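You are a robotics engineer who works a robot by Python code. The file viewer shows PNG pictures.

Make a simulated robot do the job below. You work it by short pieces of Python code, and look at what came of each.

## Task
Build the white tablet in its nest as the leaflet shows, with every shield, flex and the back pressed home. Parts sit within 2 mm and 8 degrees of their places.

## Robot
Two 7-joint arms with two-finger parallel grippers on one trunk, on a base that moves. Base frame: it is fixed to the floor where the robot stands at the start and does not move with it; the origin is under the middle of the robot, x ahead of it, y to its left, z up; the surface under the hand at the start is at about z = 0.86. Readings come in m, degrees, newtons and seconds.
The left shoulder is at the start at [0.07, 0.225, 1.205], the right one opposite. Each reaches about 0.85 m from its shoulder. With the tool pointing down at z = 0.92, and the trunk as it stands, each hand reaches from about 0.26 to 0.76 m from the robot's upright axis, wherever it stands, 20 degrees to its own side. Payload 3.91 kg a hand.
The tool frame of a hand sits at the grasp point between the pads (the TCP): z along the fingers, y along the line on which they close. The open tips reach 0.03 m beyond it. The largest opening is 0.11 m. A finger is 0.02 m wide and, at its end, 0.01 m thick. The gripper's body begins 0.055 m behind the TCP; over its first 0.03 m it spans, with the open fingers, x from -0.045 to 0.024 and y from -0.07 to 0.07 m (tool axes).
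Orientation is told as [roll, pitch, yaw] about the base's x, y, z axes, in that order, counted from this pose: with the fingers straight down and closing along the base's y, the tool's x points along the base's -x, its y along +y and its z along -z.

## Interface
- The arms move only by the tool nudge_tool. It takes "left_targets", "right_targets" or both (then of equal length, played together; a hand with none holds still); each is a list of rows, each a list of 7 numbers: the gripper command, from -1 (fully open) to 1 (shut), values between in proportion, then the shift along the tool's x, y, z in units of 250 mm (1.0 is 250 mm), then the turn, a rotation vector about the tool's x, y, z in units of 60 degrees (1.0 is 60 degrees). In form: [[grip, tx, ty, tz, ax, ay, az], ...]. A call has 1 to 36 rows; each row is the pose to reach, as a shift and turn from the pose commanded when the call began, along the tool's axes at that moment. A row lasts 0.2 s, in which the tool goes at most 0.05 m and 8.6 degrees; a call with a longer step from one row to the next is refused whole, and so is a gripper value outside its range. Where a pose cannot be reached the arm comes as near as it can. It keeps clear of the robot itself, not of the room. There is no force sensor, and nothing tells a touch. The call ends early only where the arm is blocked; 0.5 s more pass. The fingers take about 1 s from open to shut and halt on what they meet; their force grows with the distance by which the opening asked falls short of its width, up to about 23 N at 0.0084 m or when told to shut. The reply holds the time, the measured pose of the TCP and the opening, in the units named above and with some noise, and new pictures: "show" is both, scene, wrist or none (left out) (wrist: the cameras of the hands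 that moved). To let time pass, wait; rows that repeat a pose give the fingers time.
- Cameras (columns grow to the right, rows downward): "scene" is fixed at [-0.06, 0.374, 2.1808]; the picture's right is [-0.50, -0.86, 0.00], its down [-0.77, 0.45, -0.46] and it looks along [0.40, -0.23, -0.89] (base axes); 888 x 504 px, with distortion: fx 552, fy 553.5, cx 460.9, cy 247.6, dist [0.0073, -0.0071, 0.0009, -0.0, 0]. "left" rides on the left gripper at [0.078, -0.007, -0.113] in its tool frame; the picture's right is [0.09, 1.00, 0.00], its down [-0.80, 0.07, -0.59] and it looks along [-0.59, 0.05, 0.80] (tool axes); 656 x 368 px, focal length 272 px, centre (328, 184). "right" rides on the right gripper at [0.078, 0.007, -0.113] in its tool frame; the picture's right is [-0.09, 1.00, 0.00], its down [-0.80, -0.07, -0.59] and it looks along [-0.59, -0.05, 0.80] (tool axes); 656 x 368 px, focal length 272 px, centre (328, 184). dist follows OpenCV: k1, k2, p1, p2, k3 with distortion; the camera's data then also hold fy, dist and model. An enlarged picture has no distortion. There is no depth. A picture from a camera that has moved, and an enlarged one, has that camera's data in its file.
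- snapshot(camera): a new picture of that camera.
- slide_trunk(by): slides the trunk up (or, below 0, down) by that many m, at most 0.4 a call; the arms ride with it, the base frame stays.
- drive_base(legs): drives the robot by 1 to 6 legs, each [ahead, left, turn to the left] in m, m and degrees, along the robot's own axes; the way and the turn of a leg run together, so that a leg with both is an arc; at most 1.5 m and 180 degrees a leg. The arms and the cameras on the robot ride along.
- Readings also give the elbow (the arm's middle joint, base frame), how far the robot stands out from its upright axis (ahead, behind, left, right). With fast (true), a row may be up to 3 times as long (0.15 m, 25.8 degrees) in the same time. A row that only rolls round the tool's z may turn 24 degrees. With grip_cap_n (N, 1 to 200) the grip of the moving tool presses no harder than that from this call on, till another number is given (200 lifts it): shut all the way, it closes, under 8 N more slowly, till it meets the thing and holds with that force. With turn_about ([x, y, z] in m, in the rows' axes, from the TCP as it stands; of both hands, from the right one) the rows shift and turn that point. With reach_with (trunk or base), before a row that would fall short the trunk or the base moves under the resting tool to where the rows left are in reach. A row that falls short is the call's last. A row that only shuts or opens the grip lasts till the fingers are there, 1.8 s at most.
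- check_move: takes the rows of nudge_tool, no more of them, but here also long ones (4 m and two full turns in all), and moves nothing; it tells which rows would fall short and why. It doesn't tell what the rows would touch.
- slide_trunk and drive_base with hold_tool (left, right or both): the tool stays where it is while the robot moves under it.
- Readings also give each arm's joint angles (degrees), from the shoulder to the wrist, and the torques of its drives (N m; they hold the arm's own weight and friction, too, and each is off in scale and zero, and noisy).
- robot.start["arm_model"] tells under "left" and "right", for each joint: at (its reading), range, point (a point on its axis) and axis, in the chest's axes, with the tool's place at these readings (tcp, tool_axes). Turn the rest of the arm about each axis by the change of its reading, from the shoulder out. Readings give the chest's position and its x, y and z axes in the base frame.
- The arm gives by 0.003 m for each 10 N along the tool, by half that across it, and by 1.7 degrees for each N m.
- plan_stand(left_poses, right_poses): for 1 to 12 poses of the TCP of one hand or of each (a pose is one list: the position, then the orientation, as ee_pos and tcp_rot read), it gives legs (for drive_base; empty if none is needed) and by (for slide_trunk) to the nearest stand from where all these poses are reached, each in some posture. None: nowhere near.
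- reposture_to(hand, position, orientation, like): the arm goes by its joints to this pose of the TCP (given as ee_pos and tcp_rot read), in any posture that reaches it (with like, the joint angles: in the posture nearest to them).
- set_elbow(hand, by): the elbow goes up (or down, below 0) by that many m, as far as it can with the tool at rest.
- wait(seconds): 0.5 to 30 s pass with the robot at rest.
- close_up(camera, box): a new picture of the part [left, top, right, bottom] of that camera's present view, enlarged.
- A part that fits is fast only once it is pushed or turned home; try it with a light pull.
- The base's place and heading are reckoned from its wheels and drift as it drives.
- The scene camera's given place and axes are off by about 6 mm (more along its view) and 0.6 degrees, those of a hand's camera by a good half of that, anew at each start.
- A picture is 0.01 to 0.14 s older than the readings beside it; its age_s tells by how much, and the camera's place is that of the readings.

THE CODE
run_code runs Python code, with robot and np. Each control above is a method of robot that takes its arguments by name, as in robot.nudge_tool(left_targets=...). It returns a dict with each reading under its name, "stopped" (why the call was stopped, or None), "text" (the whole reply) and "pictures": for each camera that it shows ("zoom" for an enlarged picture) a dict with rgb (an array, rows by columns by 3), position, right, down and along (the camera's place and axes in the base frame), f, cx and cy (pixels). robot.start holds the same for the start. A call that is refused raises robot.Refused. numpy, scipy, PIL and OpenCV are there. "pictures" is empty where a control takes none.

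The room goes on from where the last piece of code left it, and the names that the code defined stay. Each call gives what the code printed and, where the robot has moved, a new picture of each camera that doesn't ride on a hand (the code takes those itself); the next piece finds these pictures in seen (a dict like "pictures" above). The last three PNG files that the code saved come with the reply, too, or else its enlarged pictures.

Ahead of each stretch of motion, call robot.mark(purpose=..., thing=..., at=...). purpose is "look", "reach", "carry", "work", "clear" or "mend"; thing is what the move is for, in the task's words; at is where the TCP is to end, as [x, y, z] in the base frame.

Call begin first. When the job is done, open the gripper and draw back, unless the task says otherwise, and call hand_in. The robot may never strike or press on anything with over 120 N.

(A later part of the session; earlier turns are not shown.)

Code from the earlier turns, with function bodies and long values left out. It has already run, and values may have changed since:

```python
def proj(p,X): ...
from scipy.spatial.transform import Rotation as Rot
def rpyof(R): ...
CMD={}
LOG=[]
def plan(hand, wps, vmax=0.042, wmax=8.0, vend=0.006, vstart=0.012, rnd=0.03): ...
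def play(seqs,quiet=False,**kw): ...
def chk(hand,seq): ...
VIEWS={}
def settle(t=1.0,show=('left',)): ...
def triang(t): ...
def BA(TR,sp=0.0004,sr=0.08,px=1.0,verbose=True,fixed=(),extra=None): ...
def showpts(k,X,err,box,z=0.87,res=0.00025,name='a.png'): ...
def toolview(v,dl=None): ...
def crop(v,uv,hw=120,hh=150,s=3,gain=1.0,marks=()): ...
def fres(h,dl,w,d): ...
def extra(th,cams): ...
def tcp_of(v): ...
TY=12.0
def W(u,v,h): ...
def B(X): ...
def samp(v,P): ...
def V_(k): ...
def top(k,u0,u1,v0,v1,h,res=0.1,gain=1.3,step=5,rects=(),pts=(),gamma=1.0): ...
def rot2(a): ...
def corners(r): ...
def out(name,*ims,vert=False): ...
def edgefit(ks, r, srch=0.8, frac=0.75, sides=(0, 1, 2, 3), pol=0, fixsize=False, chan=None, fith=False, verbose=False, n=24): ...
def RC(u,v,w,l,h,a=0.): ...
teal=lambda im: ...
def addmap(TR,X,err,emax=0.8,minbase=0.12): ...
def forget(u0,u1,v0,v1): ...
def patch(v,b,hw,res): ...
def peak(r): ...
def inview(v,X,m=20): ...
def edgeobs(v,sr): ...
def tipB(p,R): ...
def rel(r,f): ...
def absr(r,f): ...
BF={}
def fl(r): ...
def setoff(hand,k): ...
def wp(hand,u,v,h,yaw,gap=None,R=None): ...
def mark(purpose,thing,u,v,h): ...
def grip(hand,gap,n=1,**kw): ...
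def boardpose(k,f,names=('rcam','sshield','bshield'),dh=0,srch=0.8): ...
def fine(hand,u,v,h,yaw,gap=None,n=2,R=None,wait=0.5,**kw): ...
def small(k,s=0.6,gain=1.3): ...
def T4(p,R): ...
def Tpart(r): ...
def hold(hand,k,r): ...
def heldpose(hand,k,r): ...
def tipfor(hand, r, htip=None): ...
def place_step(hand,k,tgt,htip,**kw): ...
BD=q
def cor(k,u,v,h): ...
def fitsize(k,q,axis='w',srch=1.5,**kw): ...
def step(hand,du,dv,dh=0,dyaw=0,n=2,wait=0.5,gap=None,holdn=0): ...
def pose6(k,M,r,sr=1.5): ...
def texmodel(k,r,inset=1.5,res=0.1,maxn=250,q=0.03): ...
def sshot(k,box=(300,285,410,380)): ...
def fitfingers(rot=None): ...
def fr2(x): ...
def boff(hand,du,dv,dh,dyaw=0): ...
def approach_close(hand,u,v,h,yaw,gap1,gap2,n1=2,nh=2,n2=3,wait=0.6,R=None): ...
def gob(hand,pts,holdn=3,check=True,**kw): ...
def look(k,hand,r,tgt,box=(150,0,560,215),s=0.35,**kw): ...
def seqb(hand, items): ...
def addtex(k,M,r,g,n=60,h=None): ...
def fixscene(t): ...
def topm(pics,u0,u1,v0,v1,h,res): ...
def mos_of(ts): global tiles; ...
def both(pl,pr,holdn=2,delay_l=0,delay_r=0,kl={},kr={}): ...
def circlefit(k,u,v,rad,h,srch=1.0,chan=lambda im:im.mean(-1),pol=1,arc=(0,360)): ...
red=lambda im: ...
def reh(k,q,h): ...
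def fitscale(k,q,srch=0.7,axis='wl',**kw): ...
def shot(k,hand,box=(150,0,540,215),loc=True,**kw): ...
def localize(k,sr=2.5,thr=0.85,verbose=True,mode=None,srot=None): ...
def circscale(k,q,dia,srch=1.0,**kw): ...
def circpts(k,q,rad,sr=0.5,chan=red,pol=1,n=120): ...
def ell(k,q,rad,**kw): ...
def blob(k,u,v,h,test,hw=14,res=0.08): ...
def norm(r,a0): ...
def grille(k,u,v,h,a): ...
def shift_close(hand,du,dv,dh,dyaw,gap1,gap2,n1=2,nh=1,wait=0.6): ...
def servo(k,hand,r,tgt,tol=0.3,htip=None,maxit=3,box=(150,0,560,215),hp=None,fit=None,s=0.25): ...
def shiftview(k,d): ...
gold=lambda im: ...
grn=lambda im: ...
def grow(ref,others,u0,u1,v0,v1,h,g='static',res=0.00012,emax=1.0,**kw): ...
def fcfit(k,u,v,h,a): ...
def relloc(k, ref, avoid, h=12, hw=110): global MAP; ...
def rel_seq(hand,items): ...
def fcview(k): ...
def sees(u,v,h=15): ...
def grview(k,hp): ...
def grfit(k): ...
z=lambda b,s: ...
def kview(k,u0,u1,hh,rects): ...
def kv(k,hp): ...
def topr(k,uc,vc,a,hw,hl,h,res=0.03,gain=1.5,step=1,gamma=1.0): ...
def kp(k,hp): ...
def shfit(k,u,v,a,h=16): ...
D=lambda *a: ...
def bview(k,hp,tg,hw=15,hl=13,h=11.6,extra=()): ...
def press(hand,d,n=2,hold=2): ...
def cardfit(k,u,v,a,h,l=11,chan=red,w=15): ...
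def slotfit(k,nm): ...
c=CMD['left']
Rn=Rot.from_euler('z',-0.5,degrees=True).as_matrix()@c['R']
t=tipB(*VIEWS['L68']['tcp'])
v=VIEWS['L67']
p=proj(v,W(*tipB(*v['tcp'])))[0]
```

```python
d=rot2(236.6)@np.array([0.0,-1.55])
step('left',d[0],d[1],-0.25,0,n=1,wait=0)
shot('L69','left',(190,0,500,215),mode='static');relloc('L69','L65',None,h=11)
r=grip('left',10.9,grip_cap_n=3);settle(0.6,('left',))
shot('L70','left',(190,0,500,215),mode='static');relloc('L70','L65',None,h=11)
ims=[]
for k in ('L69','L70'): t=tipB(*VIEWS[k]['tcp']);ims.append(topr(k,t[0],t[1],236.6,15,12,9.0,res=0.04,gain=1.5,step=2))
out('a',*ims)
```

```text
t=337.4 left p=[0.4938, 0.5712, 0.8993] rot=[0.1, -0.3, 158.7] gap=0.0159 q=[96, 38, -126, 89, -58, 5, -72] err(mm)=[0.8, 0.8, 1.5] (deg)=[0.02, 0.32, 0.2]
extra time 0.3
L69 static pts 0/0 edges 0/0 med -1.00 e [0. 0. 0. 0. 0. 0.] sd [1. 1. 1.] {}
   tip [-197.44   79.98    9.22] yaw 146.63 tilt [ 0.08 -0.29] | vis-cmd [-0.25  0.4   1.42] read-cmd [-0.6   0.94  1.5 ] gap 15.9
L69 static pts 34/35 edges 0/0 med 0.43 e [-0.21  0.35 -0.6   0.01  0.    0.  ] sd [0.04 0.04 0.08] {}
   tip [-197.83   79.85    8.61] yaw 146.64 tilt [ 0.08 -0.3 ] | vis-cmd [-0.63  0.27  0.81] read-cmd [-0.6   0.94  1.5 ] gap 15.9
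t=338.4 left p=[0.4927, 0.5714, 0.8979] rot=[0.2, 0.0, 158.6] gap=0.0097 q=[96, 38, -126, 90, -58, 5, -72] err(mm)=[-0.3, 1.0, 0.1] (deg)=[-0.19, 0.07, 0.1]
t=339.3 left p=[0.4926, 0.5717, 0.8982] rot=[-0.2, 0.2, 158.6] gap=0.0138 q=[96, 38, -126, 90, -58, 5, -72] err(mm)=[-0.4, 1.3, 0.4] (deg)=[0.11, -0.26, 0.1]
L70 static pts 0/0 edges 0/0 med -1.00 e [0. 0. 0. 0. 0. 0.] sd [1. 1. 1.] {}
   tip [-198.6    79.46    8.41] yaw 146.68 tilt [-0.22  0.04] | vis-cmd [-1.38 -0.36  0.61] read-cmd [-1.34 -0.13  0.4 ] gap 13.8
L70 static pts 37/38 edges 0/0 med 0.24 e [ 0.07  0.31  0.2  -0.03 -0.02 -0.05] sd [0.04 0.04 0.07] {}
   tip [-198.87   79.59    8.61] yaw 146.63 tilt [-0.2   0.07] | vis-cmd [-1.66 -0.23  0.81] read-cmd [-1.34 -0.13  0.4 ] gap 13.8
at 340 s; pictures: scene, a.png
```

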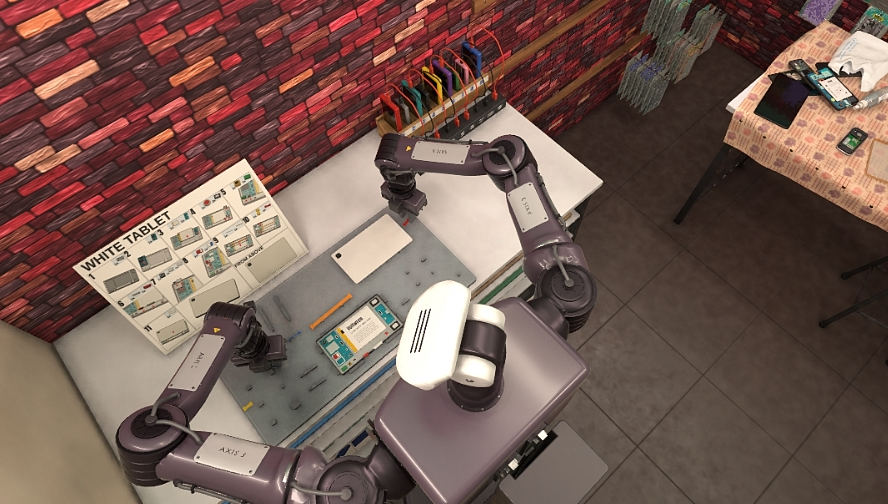

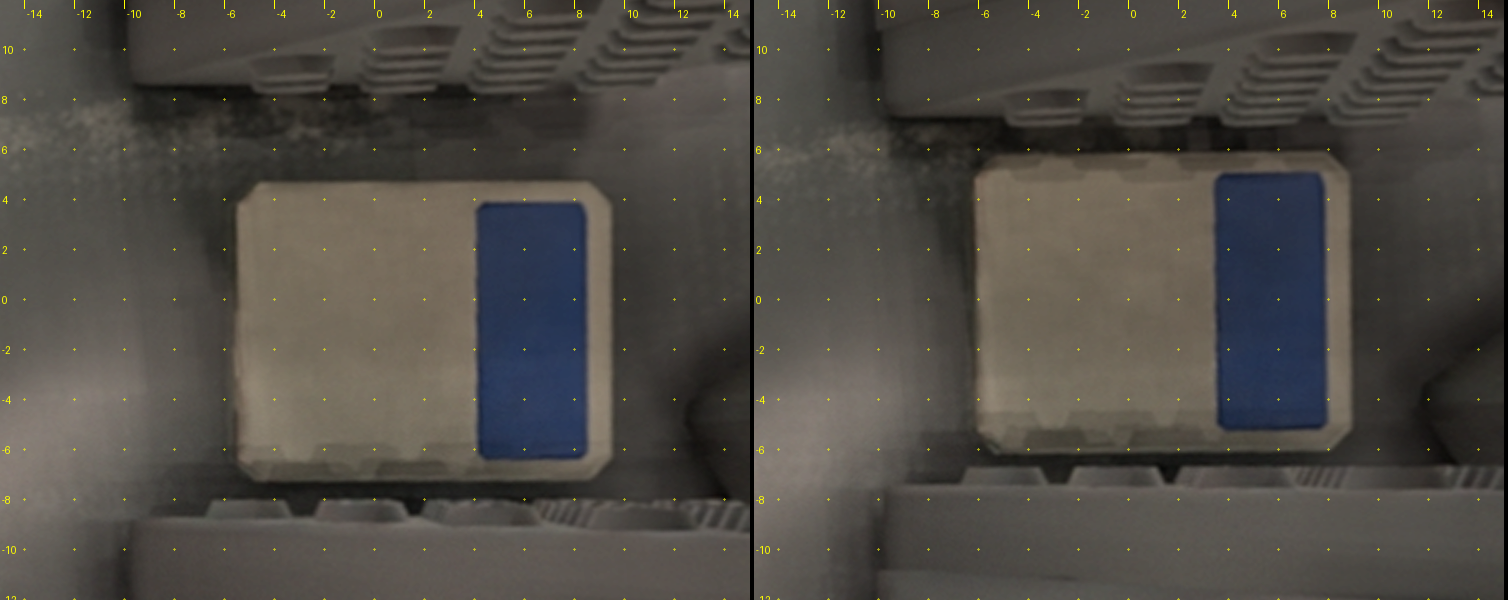

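```python
print(r['text'])
for i in range(2):
    rr=robot.snapshot(camera='left');print({k:v for k,v in rr.items() if 'gap' in k or k=='clock'})
print([ (l['clock'],l.get('left_finger_gap')) for l in LOG[-8:]])
out('a',np.zeros((8,8,3),np.uint8))
```

```text
clock: 338.4
left_ee_pos: [0.4927, 0.5714, 0.8979]
left_tcp_rot: [0.2, 0.0, 158.6]
left_finger_gap: 0.0097
left_joint angles: [96.3, 38.3, -125.6, 89.6, -57.9, 5.1, -72.4]
left_joint torques: [24.06, -0.43, 6.87, -2.35, 0.12, 0.03, 0.05]
left_elbow: [0.2714, 0.6906, 1.315]
right_ee_pos: [0.6819, 0.1111, 0.9183]
right_tcp_rot: [0.3, -0.1, 117.0]
right_finger_gap: 0.019
right_joint angles: [88.6, 30.5, -112.7, 61.6, -68.7, 9.8, 18.4]
right_joint torques: [19.63, -0.27, 6.54, -1.37, -0.11, 0.02, 0.06]
right_elbow: [0.4551, -0.045, 1.2805]
left joints allow a turn about the tool's z of: [110.0, -260.0]
trunk travel left (down, up): [-0.794, 0.146]
robot x, y, heading: [0.0495, 0.2401, 12.1]
stands out: [0.653, 0.265, 0.479, 0.438]
chest position: [0.0561, 0.238, 1.2972]
chest axes: [[0.9773, 0.2117, -0.0051], [-0.2117, 0.9773, -0.0001], [0.0049, 0.0011, 1.0]]
{}
{}
[(326.3, 0.0182), (327.7, 0.0098), (328.6, 0.0098), (336.3, 0.0159), (336.9, 0.0159), (337.4, 0.0159), (338.4, 0.0097), (339.3, 0.0138)]
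at 340 s; pictures: a.png
```

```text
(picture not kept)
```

```python
play({'left':rel_seq('left',[(0,0,-0.35,14.5)])},grip_cap_n=200);settle(0.5,('left',))
shot('L71','left',(190,0,500,215),mode='static');relloc('L71','L65',None,h=11)
t=tipB(*VIEWS['L71']['tcp']);out('a',topr('L71',t[0],t[1],236.6,15,12,9.0,res=0.04,gain=1.5,step=2))
```

```text
t=340.2 left p=[0.4928, 0.5712, 0.8978] rot=[-0.2, 0.2, 158.6] gap=0.0149 q=[96, 38, -126, 90, -58, 5, -72] err(mm)=[-0.2, 0.8, 0.4] (deg)=[0.11, -0.26, 0.1]
t=341.0 left p=[0.4928, 0.5712, 0.8978] rot=[-0.2, 0.2, 158.6] gap=0.0149 q=[96, 38, -126, 90, -58, 5, -72] err(mm)=[-0.2, 0.8, 0.4] (deg)=[0.11, -0.26, 0.1]
L71 static pts 0/0 edges 0/0 med -1.00 e [0. 0. 0. 0. 0. 0.] sd [1. 1. 1.] {}
   tip [-198.02   79.56    7.98] yaw 146.68 tilt [-0.13  0.  ] | vis-cmd [-0.81 -0.21  0.53] read-cmd [-0.81 -0.03  0.35] gap 14.9
L71 static pts 36/37 edges 0/0 med 0.36 e [ 0.1   0.3   0.18 -0.01 -0.01 -0.05] sd [0.04 0.04 0.08] {}
   tip [-198.28   79.73    8.16] yaw 146.63 tilt [-0.12  0.02] | vis-cmd [-1.09 -0.04  0.71] read-cmd [-0.81 -0.03  0.35] gap 14.9
at 348 s; pictures: scene, a.png
```

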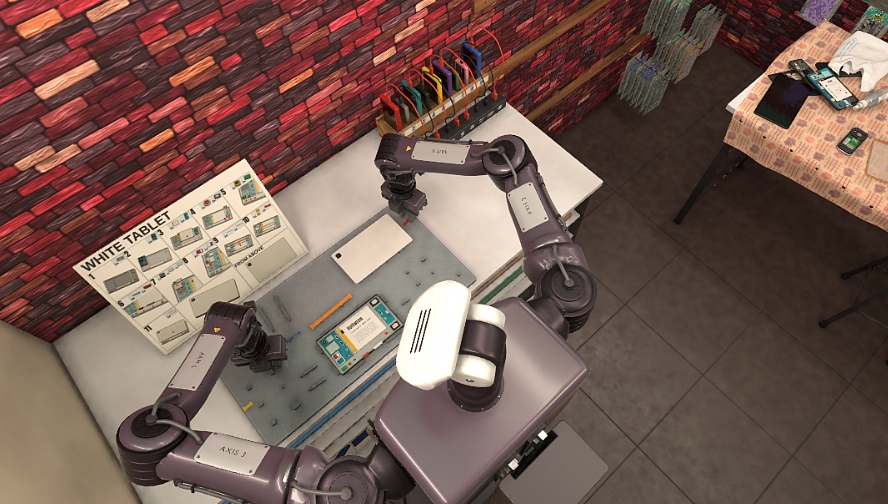

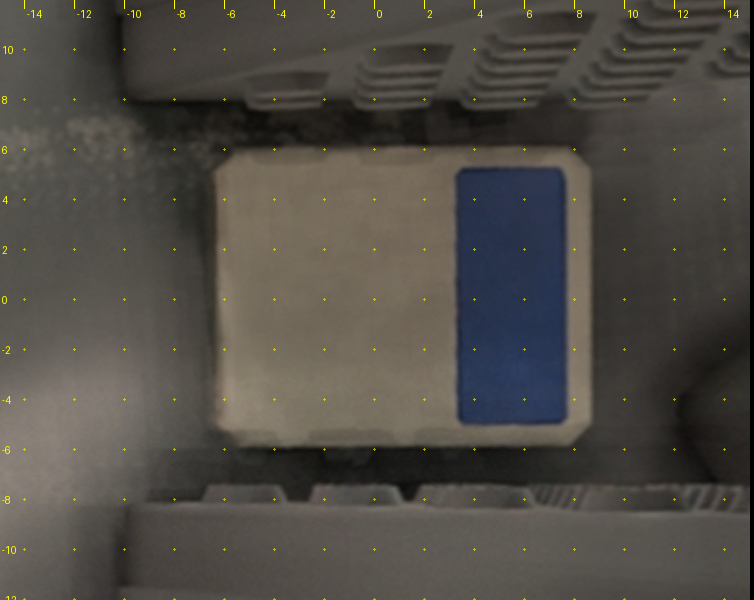

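```python
step('left',0,0,-1.0,0,n=1,wait=0)
shot('L72','left',(190,0,500,215),mode='static');relloc('L72','L65',None,h=11)
t=tipB(*VIEWS['L72']['tcp']);out('a',topr('L72',t[0],t[1],236.6,15,12,9.0,res=0.04,gain=1.5,step=2))
```

```text
t=348.5 left p=[0.4929, 0.5713, 0.8978] rot=[-0.1, 0.2, 158.6] gap=0.0151 q=[96, 38, -126, 90, -58, 5, -72] err(mm)=[-0.1, 0.9, 1.4] (deg)=[0.02, -0.22, 0.1]
extra time 7.3
L72 static pts 0/0 edges 0/0 med -1.00 e [0. 0. 0. 0. 0. 0.] sd [1. 1. 1.] {}
   tip [-198.09   79.79    8.27] yaw 146.66 tilt [-0.06 -0.06] | vis-cmd [-0.9   0.06  1.82] read-cmd [-0.89  0.08  1.35] gap 15.1
L72 static pts 35/36 edges 0/0 med 0.37 e [-0.03  0.37 -0.11 -0.01 -0.01 -0.03] sd [0.04 0.04 0.07] {}
   tip [-198.45   79.84    8.16] yaw 146.62 tilt [-0.06 -0.04] | vis-cmd [-1.27  0.11  1.71] read-cmd [-0.89  0.08  1.35] gap 15.1
at 353 s; pictures: scene, a.png
```

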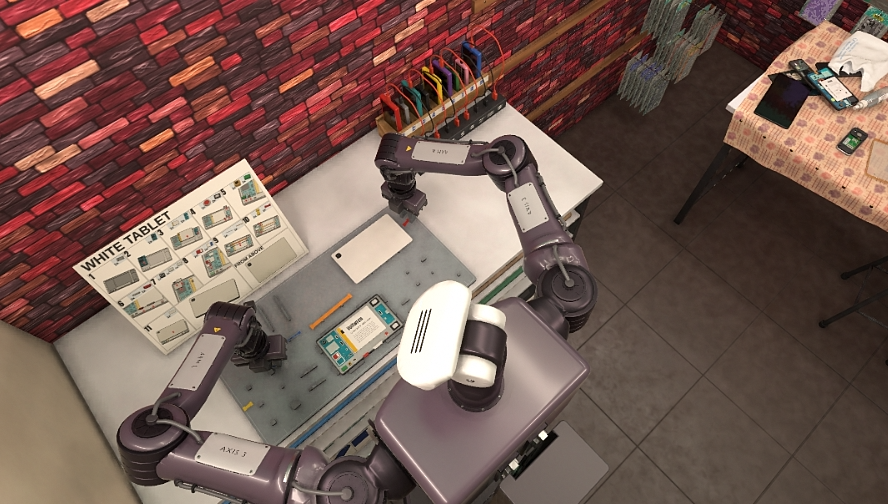

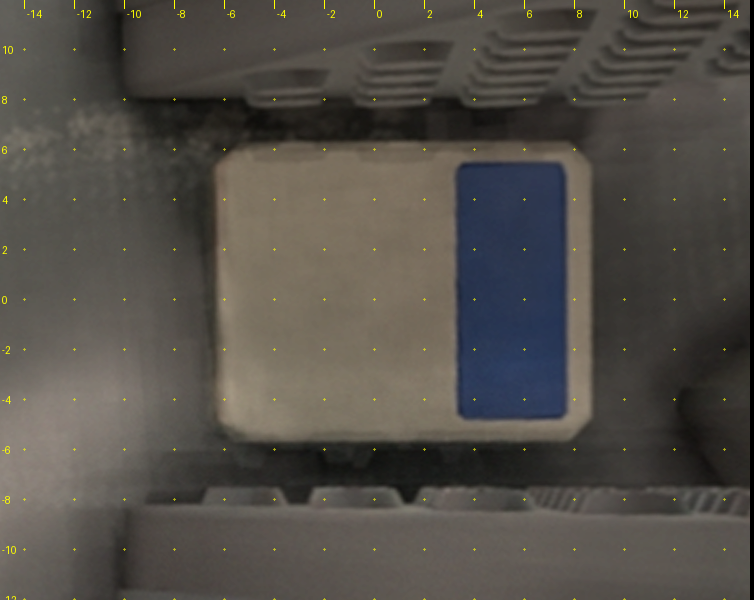

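```python
step('left',0,0,0.2,0,n=1,gap=11.1,wait=0.6)
shot('L73','left',(190,0,500,215),mode='static');relloc('L73','L65',None,h=11)
t=tipB(*VIEWS['L73']['tcp']);out('a',topr('L73',t[0],t[1],236.6,15,12,9.0,res=0.04,gain=1.5,step=2))
```

```text
t=353.7 left p=[0.4929, 0.5714, 0.8978] rot=[-0.1, 0.1, 158.7] gap=0.0118 q=[96, 38, -126, 89, -58, 5, -72] err(mm)=[-0.1, 1.0, 1.2] (deg)=[0.06, -0.13, 0.2]
extra time 5.0
L73 static pts 0/0 edges 0/0 med -1.00 e [0. 0. 0. 0. 0. 0.] sd [1. 1. 1.] {}
   tip [-198.14   79.74    8.35] yaw 146.69 tilt [-0.04 -0.11] | vis-cmd [-0.95  0.04  1.7 ] read-cmd [-0.99  0.11  1.15] gap 11.8
L73 static pts 37/38 edges 0/0 med 0.35 e [-0.02  0.3  -0.2  -0.01 -0.01 -0.04] sd [0.04 0.04 0.07] {}
   tip [-198.43   79.79    8.14] yaw 146.66 tilt [-0.03 -0.1 ] | vis-cmd [-1.25  0.09  1.49] read-cmd [-0.99  0.11  1.15] gap 11.8
at 355 s; pictures: scene, a.png
```

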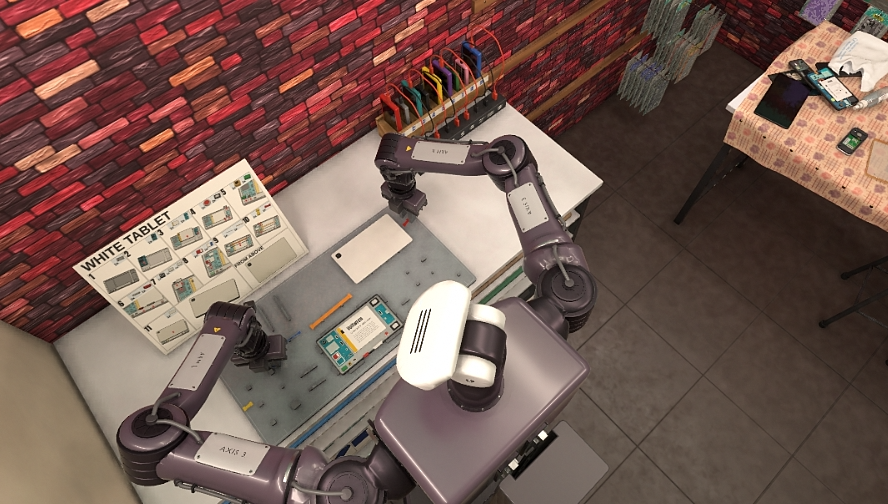

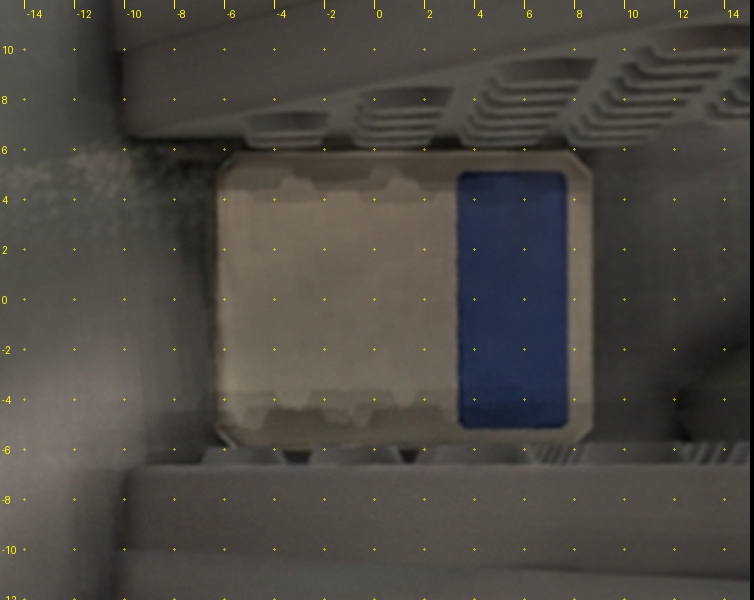

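```python
mark('carry','white and blue card',-76.3,-22.6,14)
play({'left':rel_seq('left',[(0,0,1.5,None),(0,0,4,None),(0,0,9,None),(0,0,14,None)])})
shot('L74','left',(190,0,500,215),mode='static')
t=tipB(*VIEWS['L74']['tcp']);out('a',topr('L74',t[0],t[1],236.6,15,12,t[2]+0.85,res=0.04,gain=1.5,step=2))
```

```text
t=356.6 left p=[0.4939, 0.5713, 0.9114] rot=[0.1, 0.0, 158.8] gap=0.0118 q=[98, 39, -125, 90, -60, 6, -72] err(mm)=[0.9, 0.9, 0.8] (deg)=[-0.09, 0.04, 0.3]
L74 static pts 0/0 edges 0/0 med -1.00 e [0. 0. 0. 0. 0. 0.] sd [1. 1. 1.] {}
   tip [-198.11   81.94   19.98] yaw 146.73 tilt [-0.03  0.01] | vis-cmd [-0.96  2.19 -0.67] read-cmd [-0.68  1.06  0.75] gap 11.8
at 357 s; pictures: scene, a.png
```

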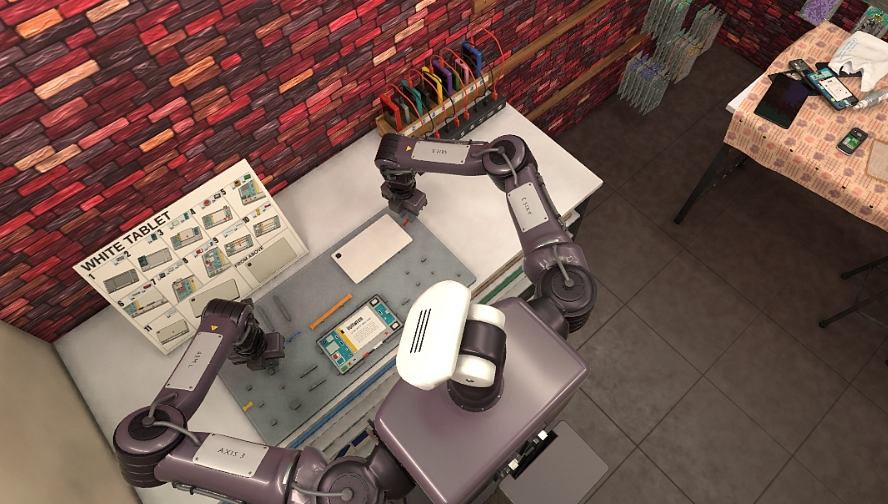

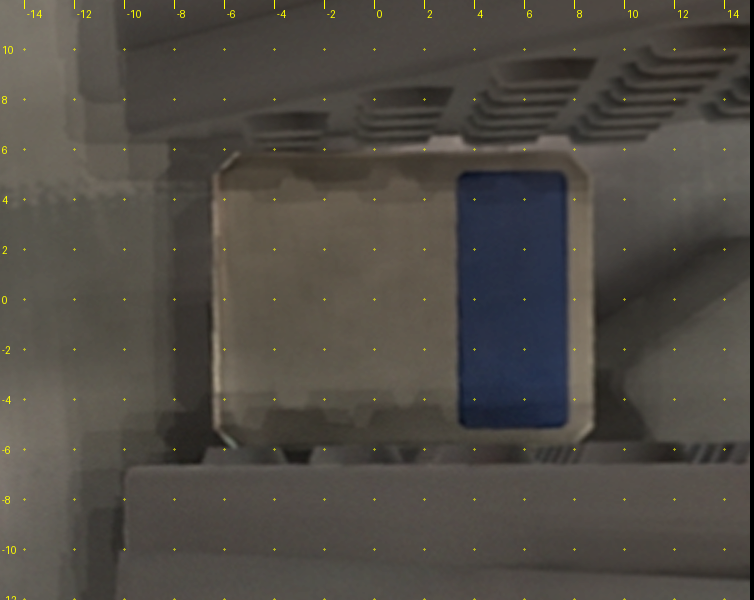

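```python
c2=t[:2]+rot2(236.6)@np.array([1.42,0.0]);SIM=RC(c2[0],c2[1],15,12,t[2]+0.6,236.6);hold('left','L74',SIM)
bd=dict(BD,u=BD['u']+0.35,v=BD['v']-0.33);tg=absr(BF['slot2'],bd);tg['a']+=360
u,v,h,R=tipfor('left',tg,17);yaw=(rpyof(R)[2]-TY)%360;print(tg,u,v,yaw)
boff('left',-0.9,1.5,0.6,0)
sl=plan('left',[wp('left',*p) for p in [(-192,74,34,153),(u-3,v+3,34,yaw-3),(u,v,27,yaw),(u,v,17,yaw)]],vend=0.003,vstart=0.006,wmax=7.5)
print(len(sl),chk('left',sl));play({'left':sl+[sl[-1]]*2});settle(0.6,())
hp=look('L75','left',SIM,tg,box=(150,0,520,215));tg=slotfit('L75','slot2');tg['a']+=360;print(tg);bview('L75',hp,tg,hw=14,hl=10,h=12.8)
```

```text
in tool [-1.42 -0.   29.4 ]
{'u': np.float64(-75.16), 'v': np.float64(-22.59), 'w': 15.57, 'l': 12.56, 'a': 359.88, 'h': 16.82, 'q': '0.01/[72, 72, 72, 72]'} -76.57999688559275 -22.587025961128763 270.00557991556104
19 every row is in reach
t=360.9 left p=[0.4164, 0.432, 0.9074] rot=[0.0, 0.0, -78.2] gap=0.0118 q=[85, 34, -109, 108, -71, -11, 73] err(mm)=[-0.3, 2.0, 1.0] (deg)=[0.0, 0.0, -0.21]
L75 frame pts 31/37 edges 21/23 med 0.46 e [ 0.56  0.42 -0.21  0.02  0.01  0.11] sd [0.12 0.09 0.17] {'board': [0.33, -0.33]}
   tip [-76.76 -24.18  16.93] yaw -90.16 tilt [-0.13 -0.01] | vis-cmd [-1.08 -0.03  0.53] read-cmd [-0.46 -0.32  2.  ] gap 11.8
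   part (-75.34, -24.19) h 17.53  ERR du -0.18 dv -1.60 da -0.16 tilt [-0.02, 0.1]
{'u': np.float64(-75.18), 'v': np.float64(-22.59), 'w': 15.57, 'l': 12.56, 'a': 359.88, 'h': 12.8, 'q': '0.01/[72, 72, 72, 72]'}
at 362 s; pictures: scene, a.png
```

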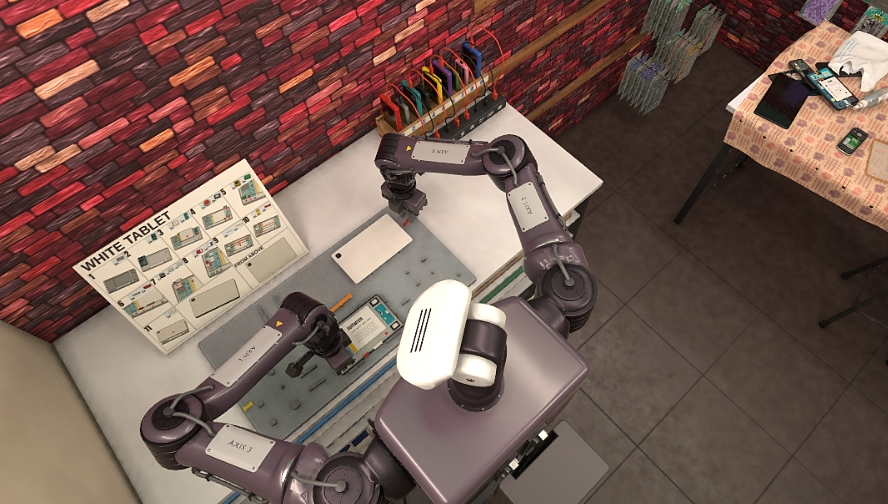

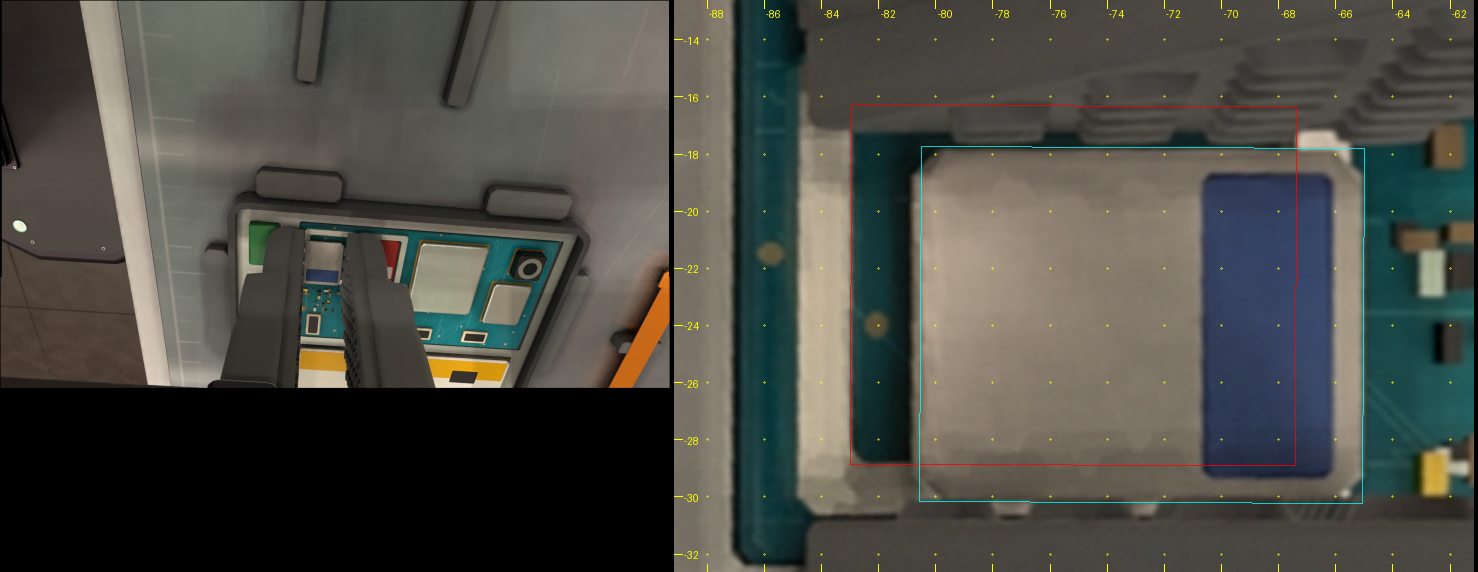

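```python
step('left',0.15,1.5,-3.4,0,n=1)
hp=look('L76','left',SIM,tg,box=(150,0,520,215));bview('L76',hp,tg,hw=14,hl=10,h=12.8)
```

```text
t=362.1 left p=[0.4179, 0.4313, 0.903] rot=[-0.1, 0.0, -78.2] gap=0.0118 q=[84, 33, -109, 107, -70, -11, 72] err(mm)=[-0.3, 1.1, 0.0] (deg)=[-0.02, 0.1, -0.21]
extra time 0.4
L76 frame pts 17/22 edges 23/24 med 0.37 e [ 0.31  0.85 -0.48  0.02  0.02  0.09] sd [0.11 0.1  0.16] {'board': [0.3, -0.31]}
   tip [-76.96 -21.63  13.38] yaw -90.10 tilt [ 0.01 -0.09] | vis-cmd [-1.48  0.95  0.38] read-cmd [-1.5   0.21  0.5 ] gap 11.8
   part (-75.54, -21.64) h 13.99  ERR du -0.36 dv 0.95 da -0.10 tilt [-0.11, -0.04]
at 363 s; pictures: scene, a.png
```

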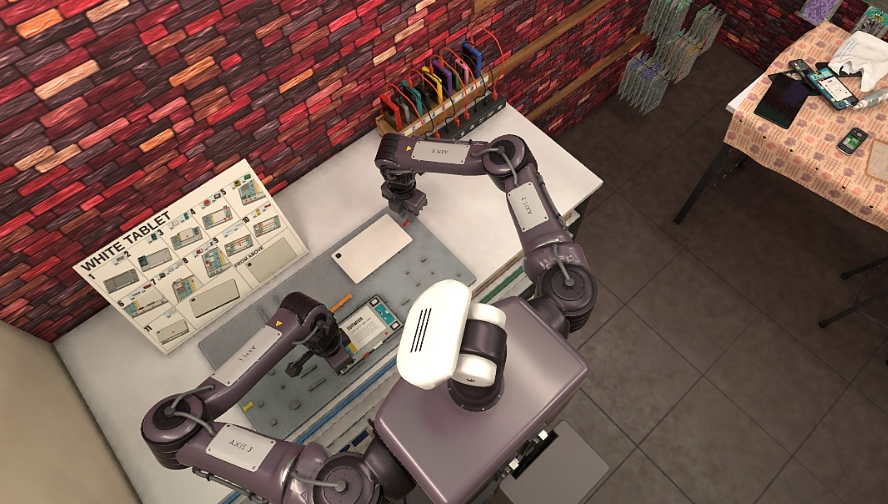

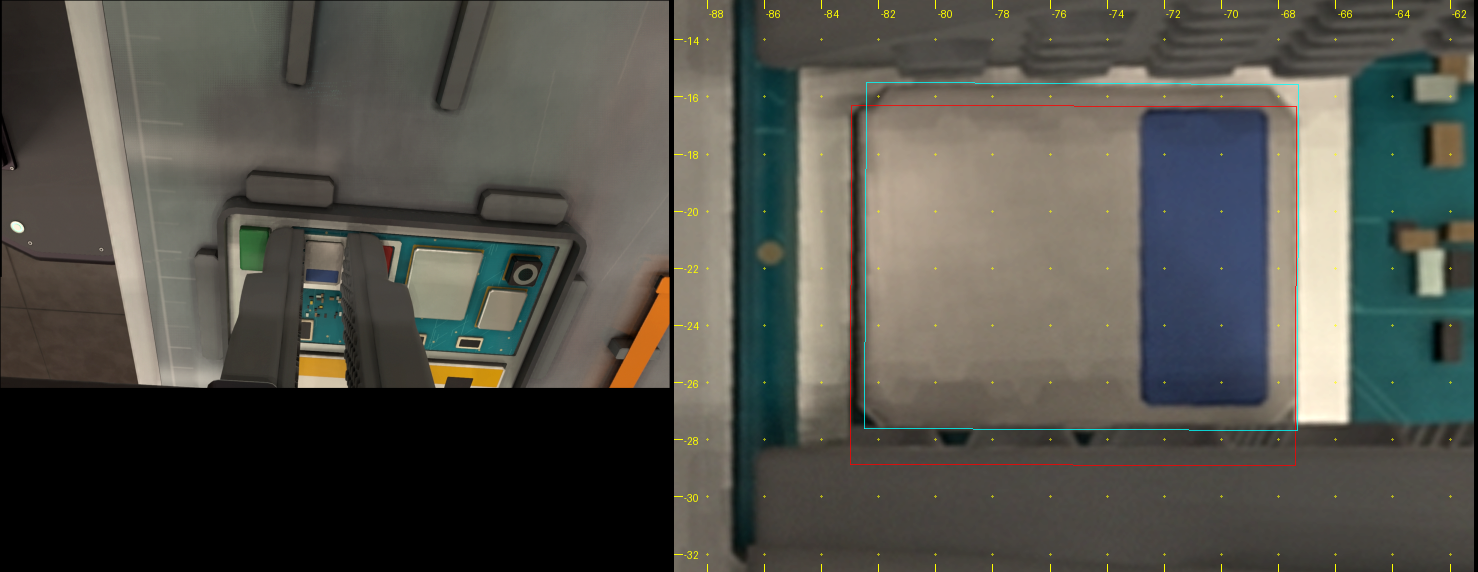

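```python
step('left',0.35,-0.85,0.1,0,n=1,wait=0)
hp=look('L77','left',SIM,tg,box=(150,0,520,215))
du,dv=tg['u']-hp['u'],tg['v']-hp['v']
if max(abs(du),abs(dv))<0.7:
    mark('clear','white and blue card',-76.6,-22.6,13.5)
    step('left',du*0.8,dv*0.8,0,0,n=1,gap=15.2,wait=0.6)
    shot('L78','left',(150,0,520,215));tg=slotfit('L78','slot2');bview('L78',dict(tg,w=15,l=12,h=12.3),tg,hw=14,hl=10,h=12.8)
else: bview('L77',hp,tg,hw=14,hl=10,h=12.8)
```

```text
t=363.3 left p=[0.4179, 0.4314, 0.9031] rot=[0.0, 0.0, -78.2] gap=0.0118 q=[84, 33, -109, 107, -70, -11, 72] err(mm)=[0.5, 1.7, 0.0] (deg)=[0.0, 0.0, -0.21]
extra time 0.3
L77 frame pts 22/26 edges 22/24 med 0.49 e [ 0.27  0.84 -0.48  0.02  0.02  0.11] sd [0.13 0.1  0.18] {'board': [0.33, -0.3]}
   tip [-76.63 -21.88  12.98] yaw -90.06 tilt [ 0.02 -0.09] | vis-cmd [-1.5   1.54 -0.12] read-cmd [-1.6   0.81  0.  ] gap 11.8
   part (-75.21, -21.89) h 13.58  ERR du -0.03 dv 0.70 da -0.07 tilt [-0.1, -0.05]
t=364.4 left p=[0.417, 0.4331, 0.9043] rot=[0.1, 0.0, -77.9] gap=0.0144 q=[84, 33, -109, 108, -70, -11, 73] err(mm)=[0.1, 3.6, 1.2] (deg)=[0.02, -0.1, 0.09]
extra time 0.9
L78 frame pts 28/32 edges 23/23 med 0.36 e [ 0.4  -0.47  0.43  0.01  0.01 -0.13] sd [0.1  0.09 0.15] {'board': [0.26, -0.39]}
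   tip [-76.5  -21.88  14.35] yaw -89.97 tilt [0.1  0.08] | vis-cmd [-1.3   2.07  1.25] read-cmd [-3.5   0.74  1.2 ] gap 14.3
at 366 s; pictures: scene, a.png
```

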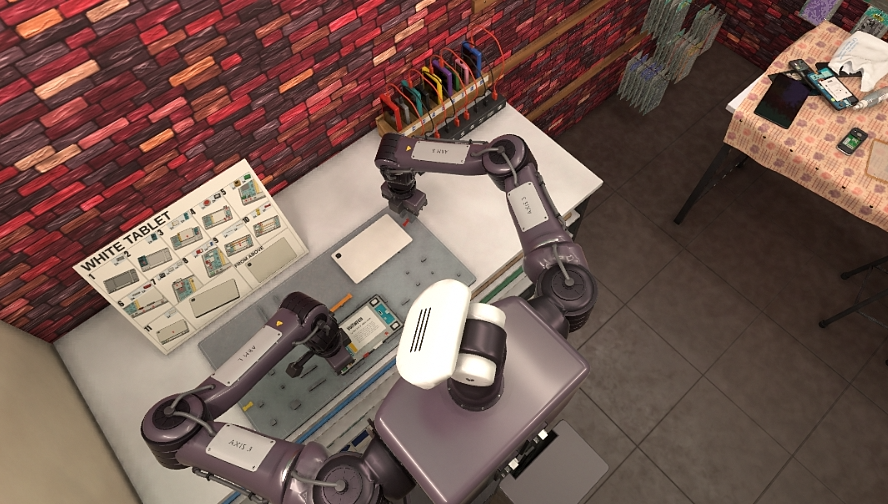

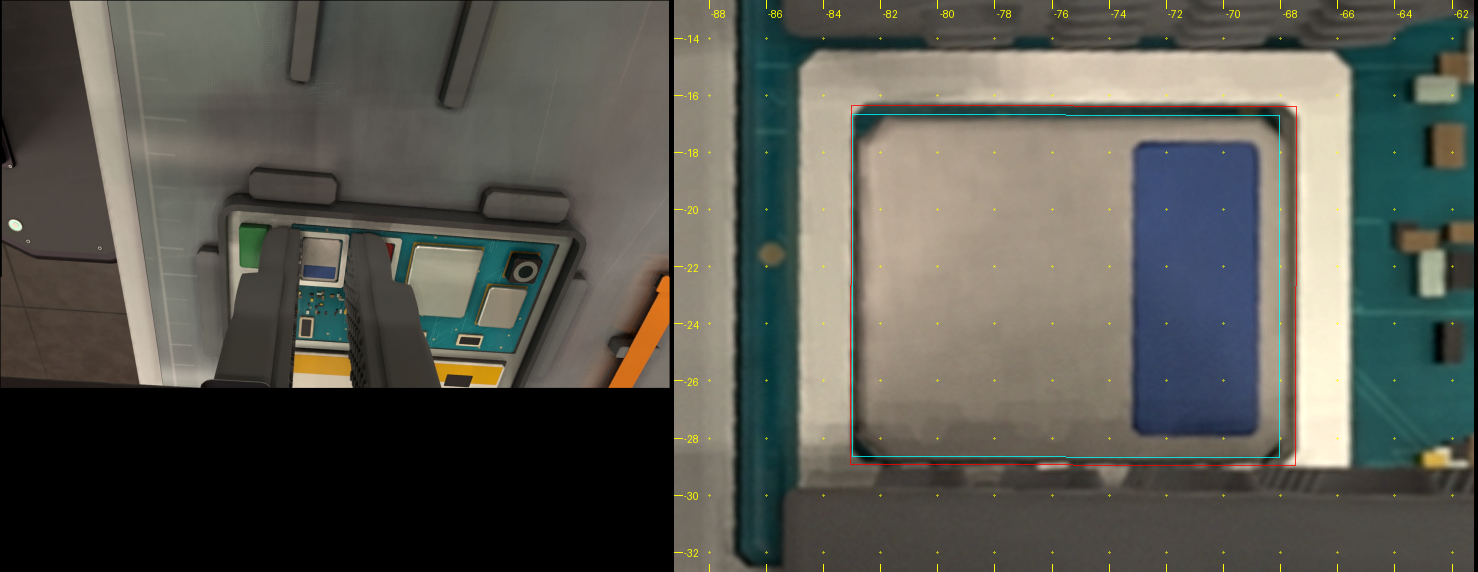

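```python
forget(-84,-66,-30,-15)
sshot('S8',(245,280,375,372))
out('a',top('S8',-240,55,82,120,15.5,0.16,gain=1.3,step=10),top('L65',-240,-95,95,120,15.5,0.085,gain=1.5,step=5),top('R61',-120,30,80,112,15.5,0.085,gain=1.3,step=5),vert=True)
out('b',top('L65',-236,-218,103,117,15.5,0.03,gain=1.8,step=2),top('L57',-118,-100,95,109,15.5,0.03,gain=1.8,step=2),top('L57',-88,-68,86,104,15.5,0.04,gain=1.8,step=2))
out('c',z((1600,600,1880,690),5),z((1520,770,1830,900),5),vert=True)
```

```text
at 366 s; pictures: a.png, b.png, c.png
```

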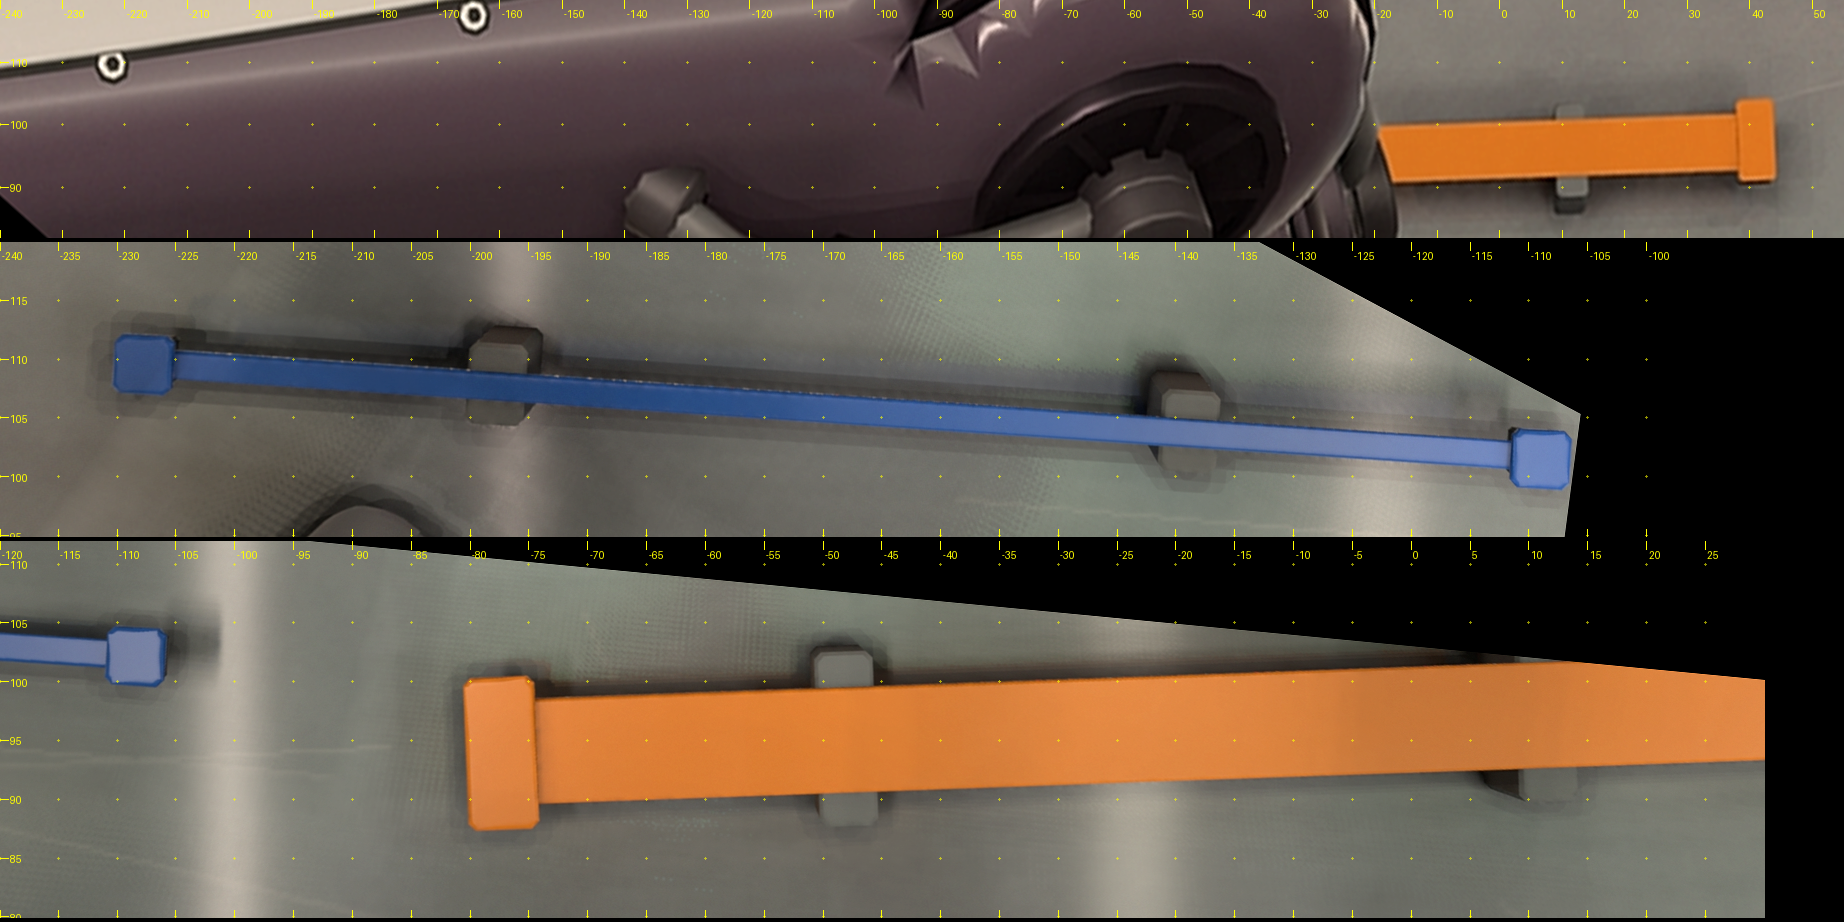

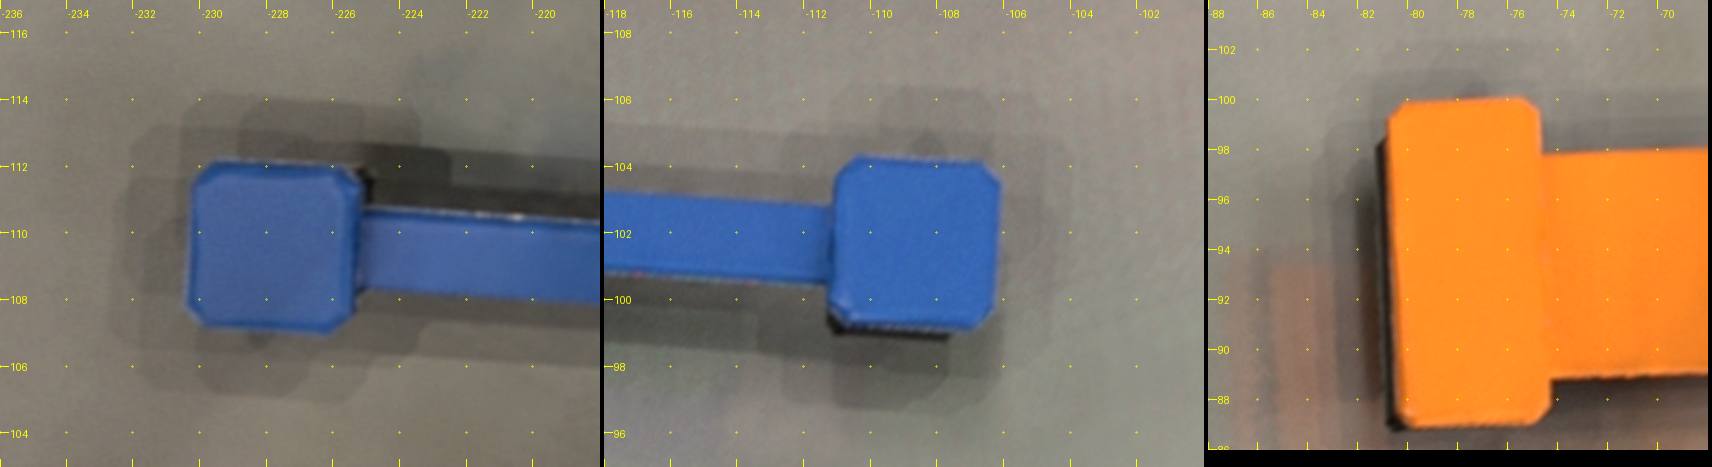

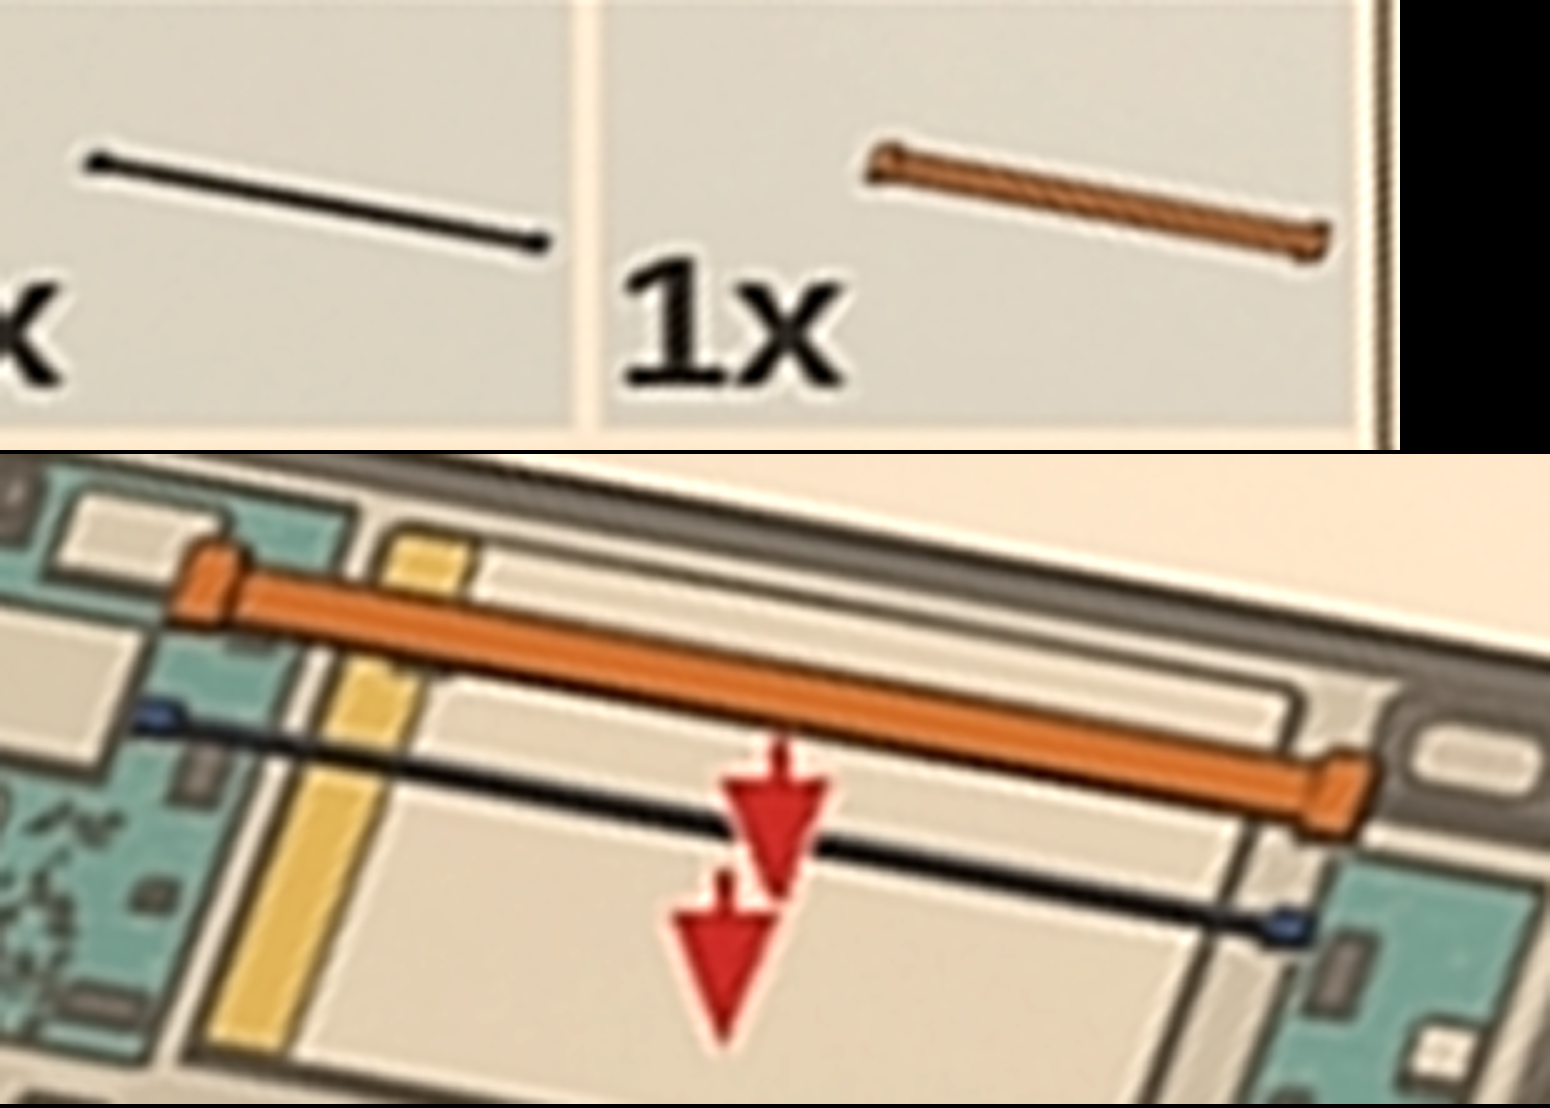

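```python
mark('reach','blue cable',-168.3,105.65,13.3)
cl=CMD['left'];boff('left',-0.8,0.8,0.4,0)
sl=plan('left',[(cl['p']+[0,0,0.012],cl['R'],None)]+[wp('left',*p) for p in [(-84,-12,38,270,14),(-168.3,105.65,38,266.2,11),(-168.3,105.65,13.5,266.2,11)]],vend=0.003,vstart=0.008)
print(len(sl),chk('left',sl));play({'left':sl+[sl[-1]]*2});settle(0.6,())
shot('L79','left',(220,0,470,260),mode='static');t=tipB(*VIEWS['L79']['tcp'])
out('a',small('L79',0.35,1.3),topr('L79',t[0],t[1],-3.8,68,9,15.3,res=0.08,gain=1.6,step=4),vert=True)
```

```text
9 every row is in reach
t=367.9 left p=[0.5247, 0.5498, 0.9031] rot=[0.0, -0.1, -81.7] gap=0.0118 q=[88, 34, -112, 81, -67, 1, 43] err(mm)=[1.0, 3.2, 0.0] (deg)=[-0.1, -0.01, 0.1]
L79 static pts 0/0 edges 0/0 med -1.00 e [0. 0. 0. 0. 0. 0.] sd [1. 1. 1.] {}
   tip [-168.91  105.73   11.77] yaw -93.57 tilt [ 0.05 -0.12] | vis-cmd [-1.47  0.86 -1.33] read-cmd [-2.79  1.58  0.  ] gap 11.8
at 369 s; pictures: scene, a.png
```

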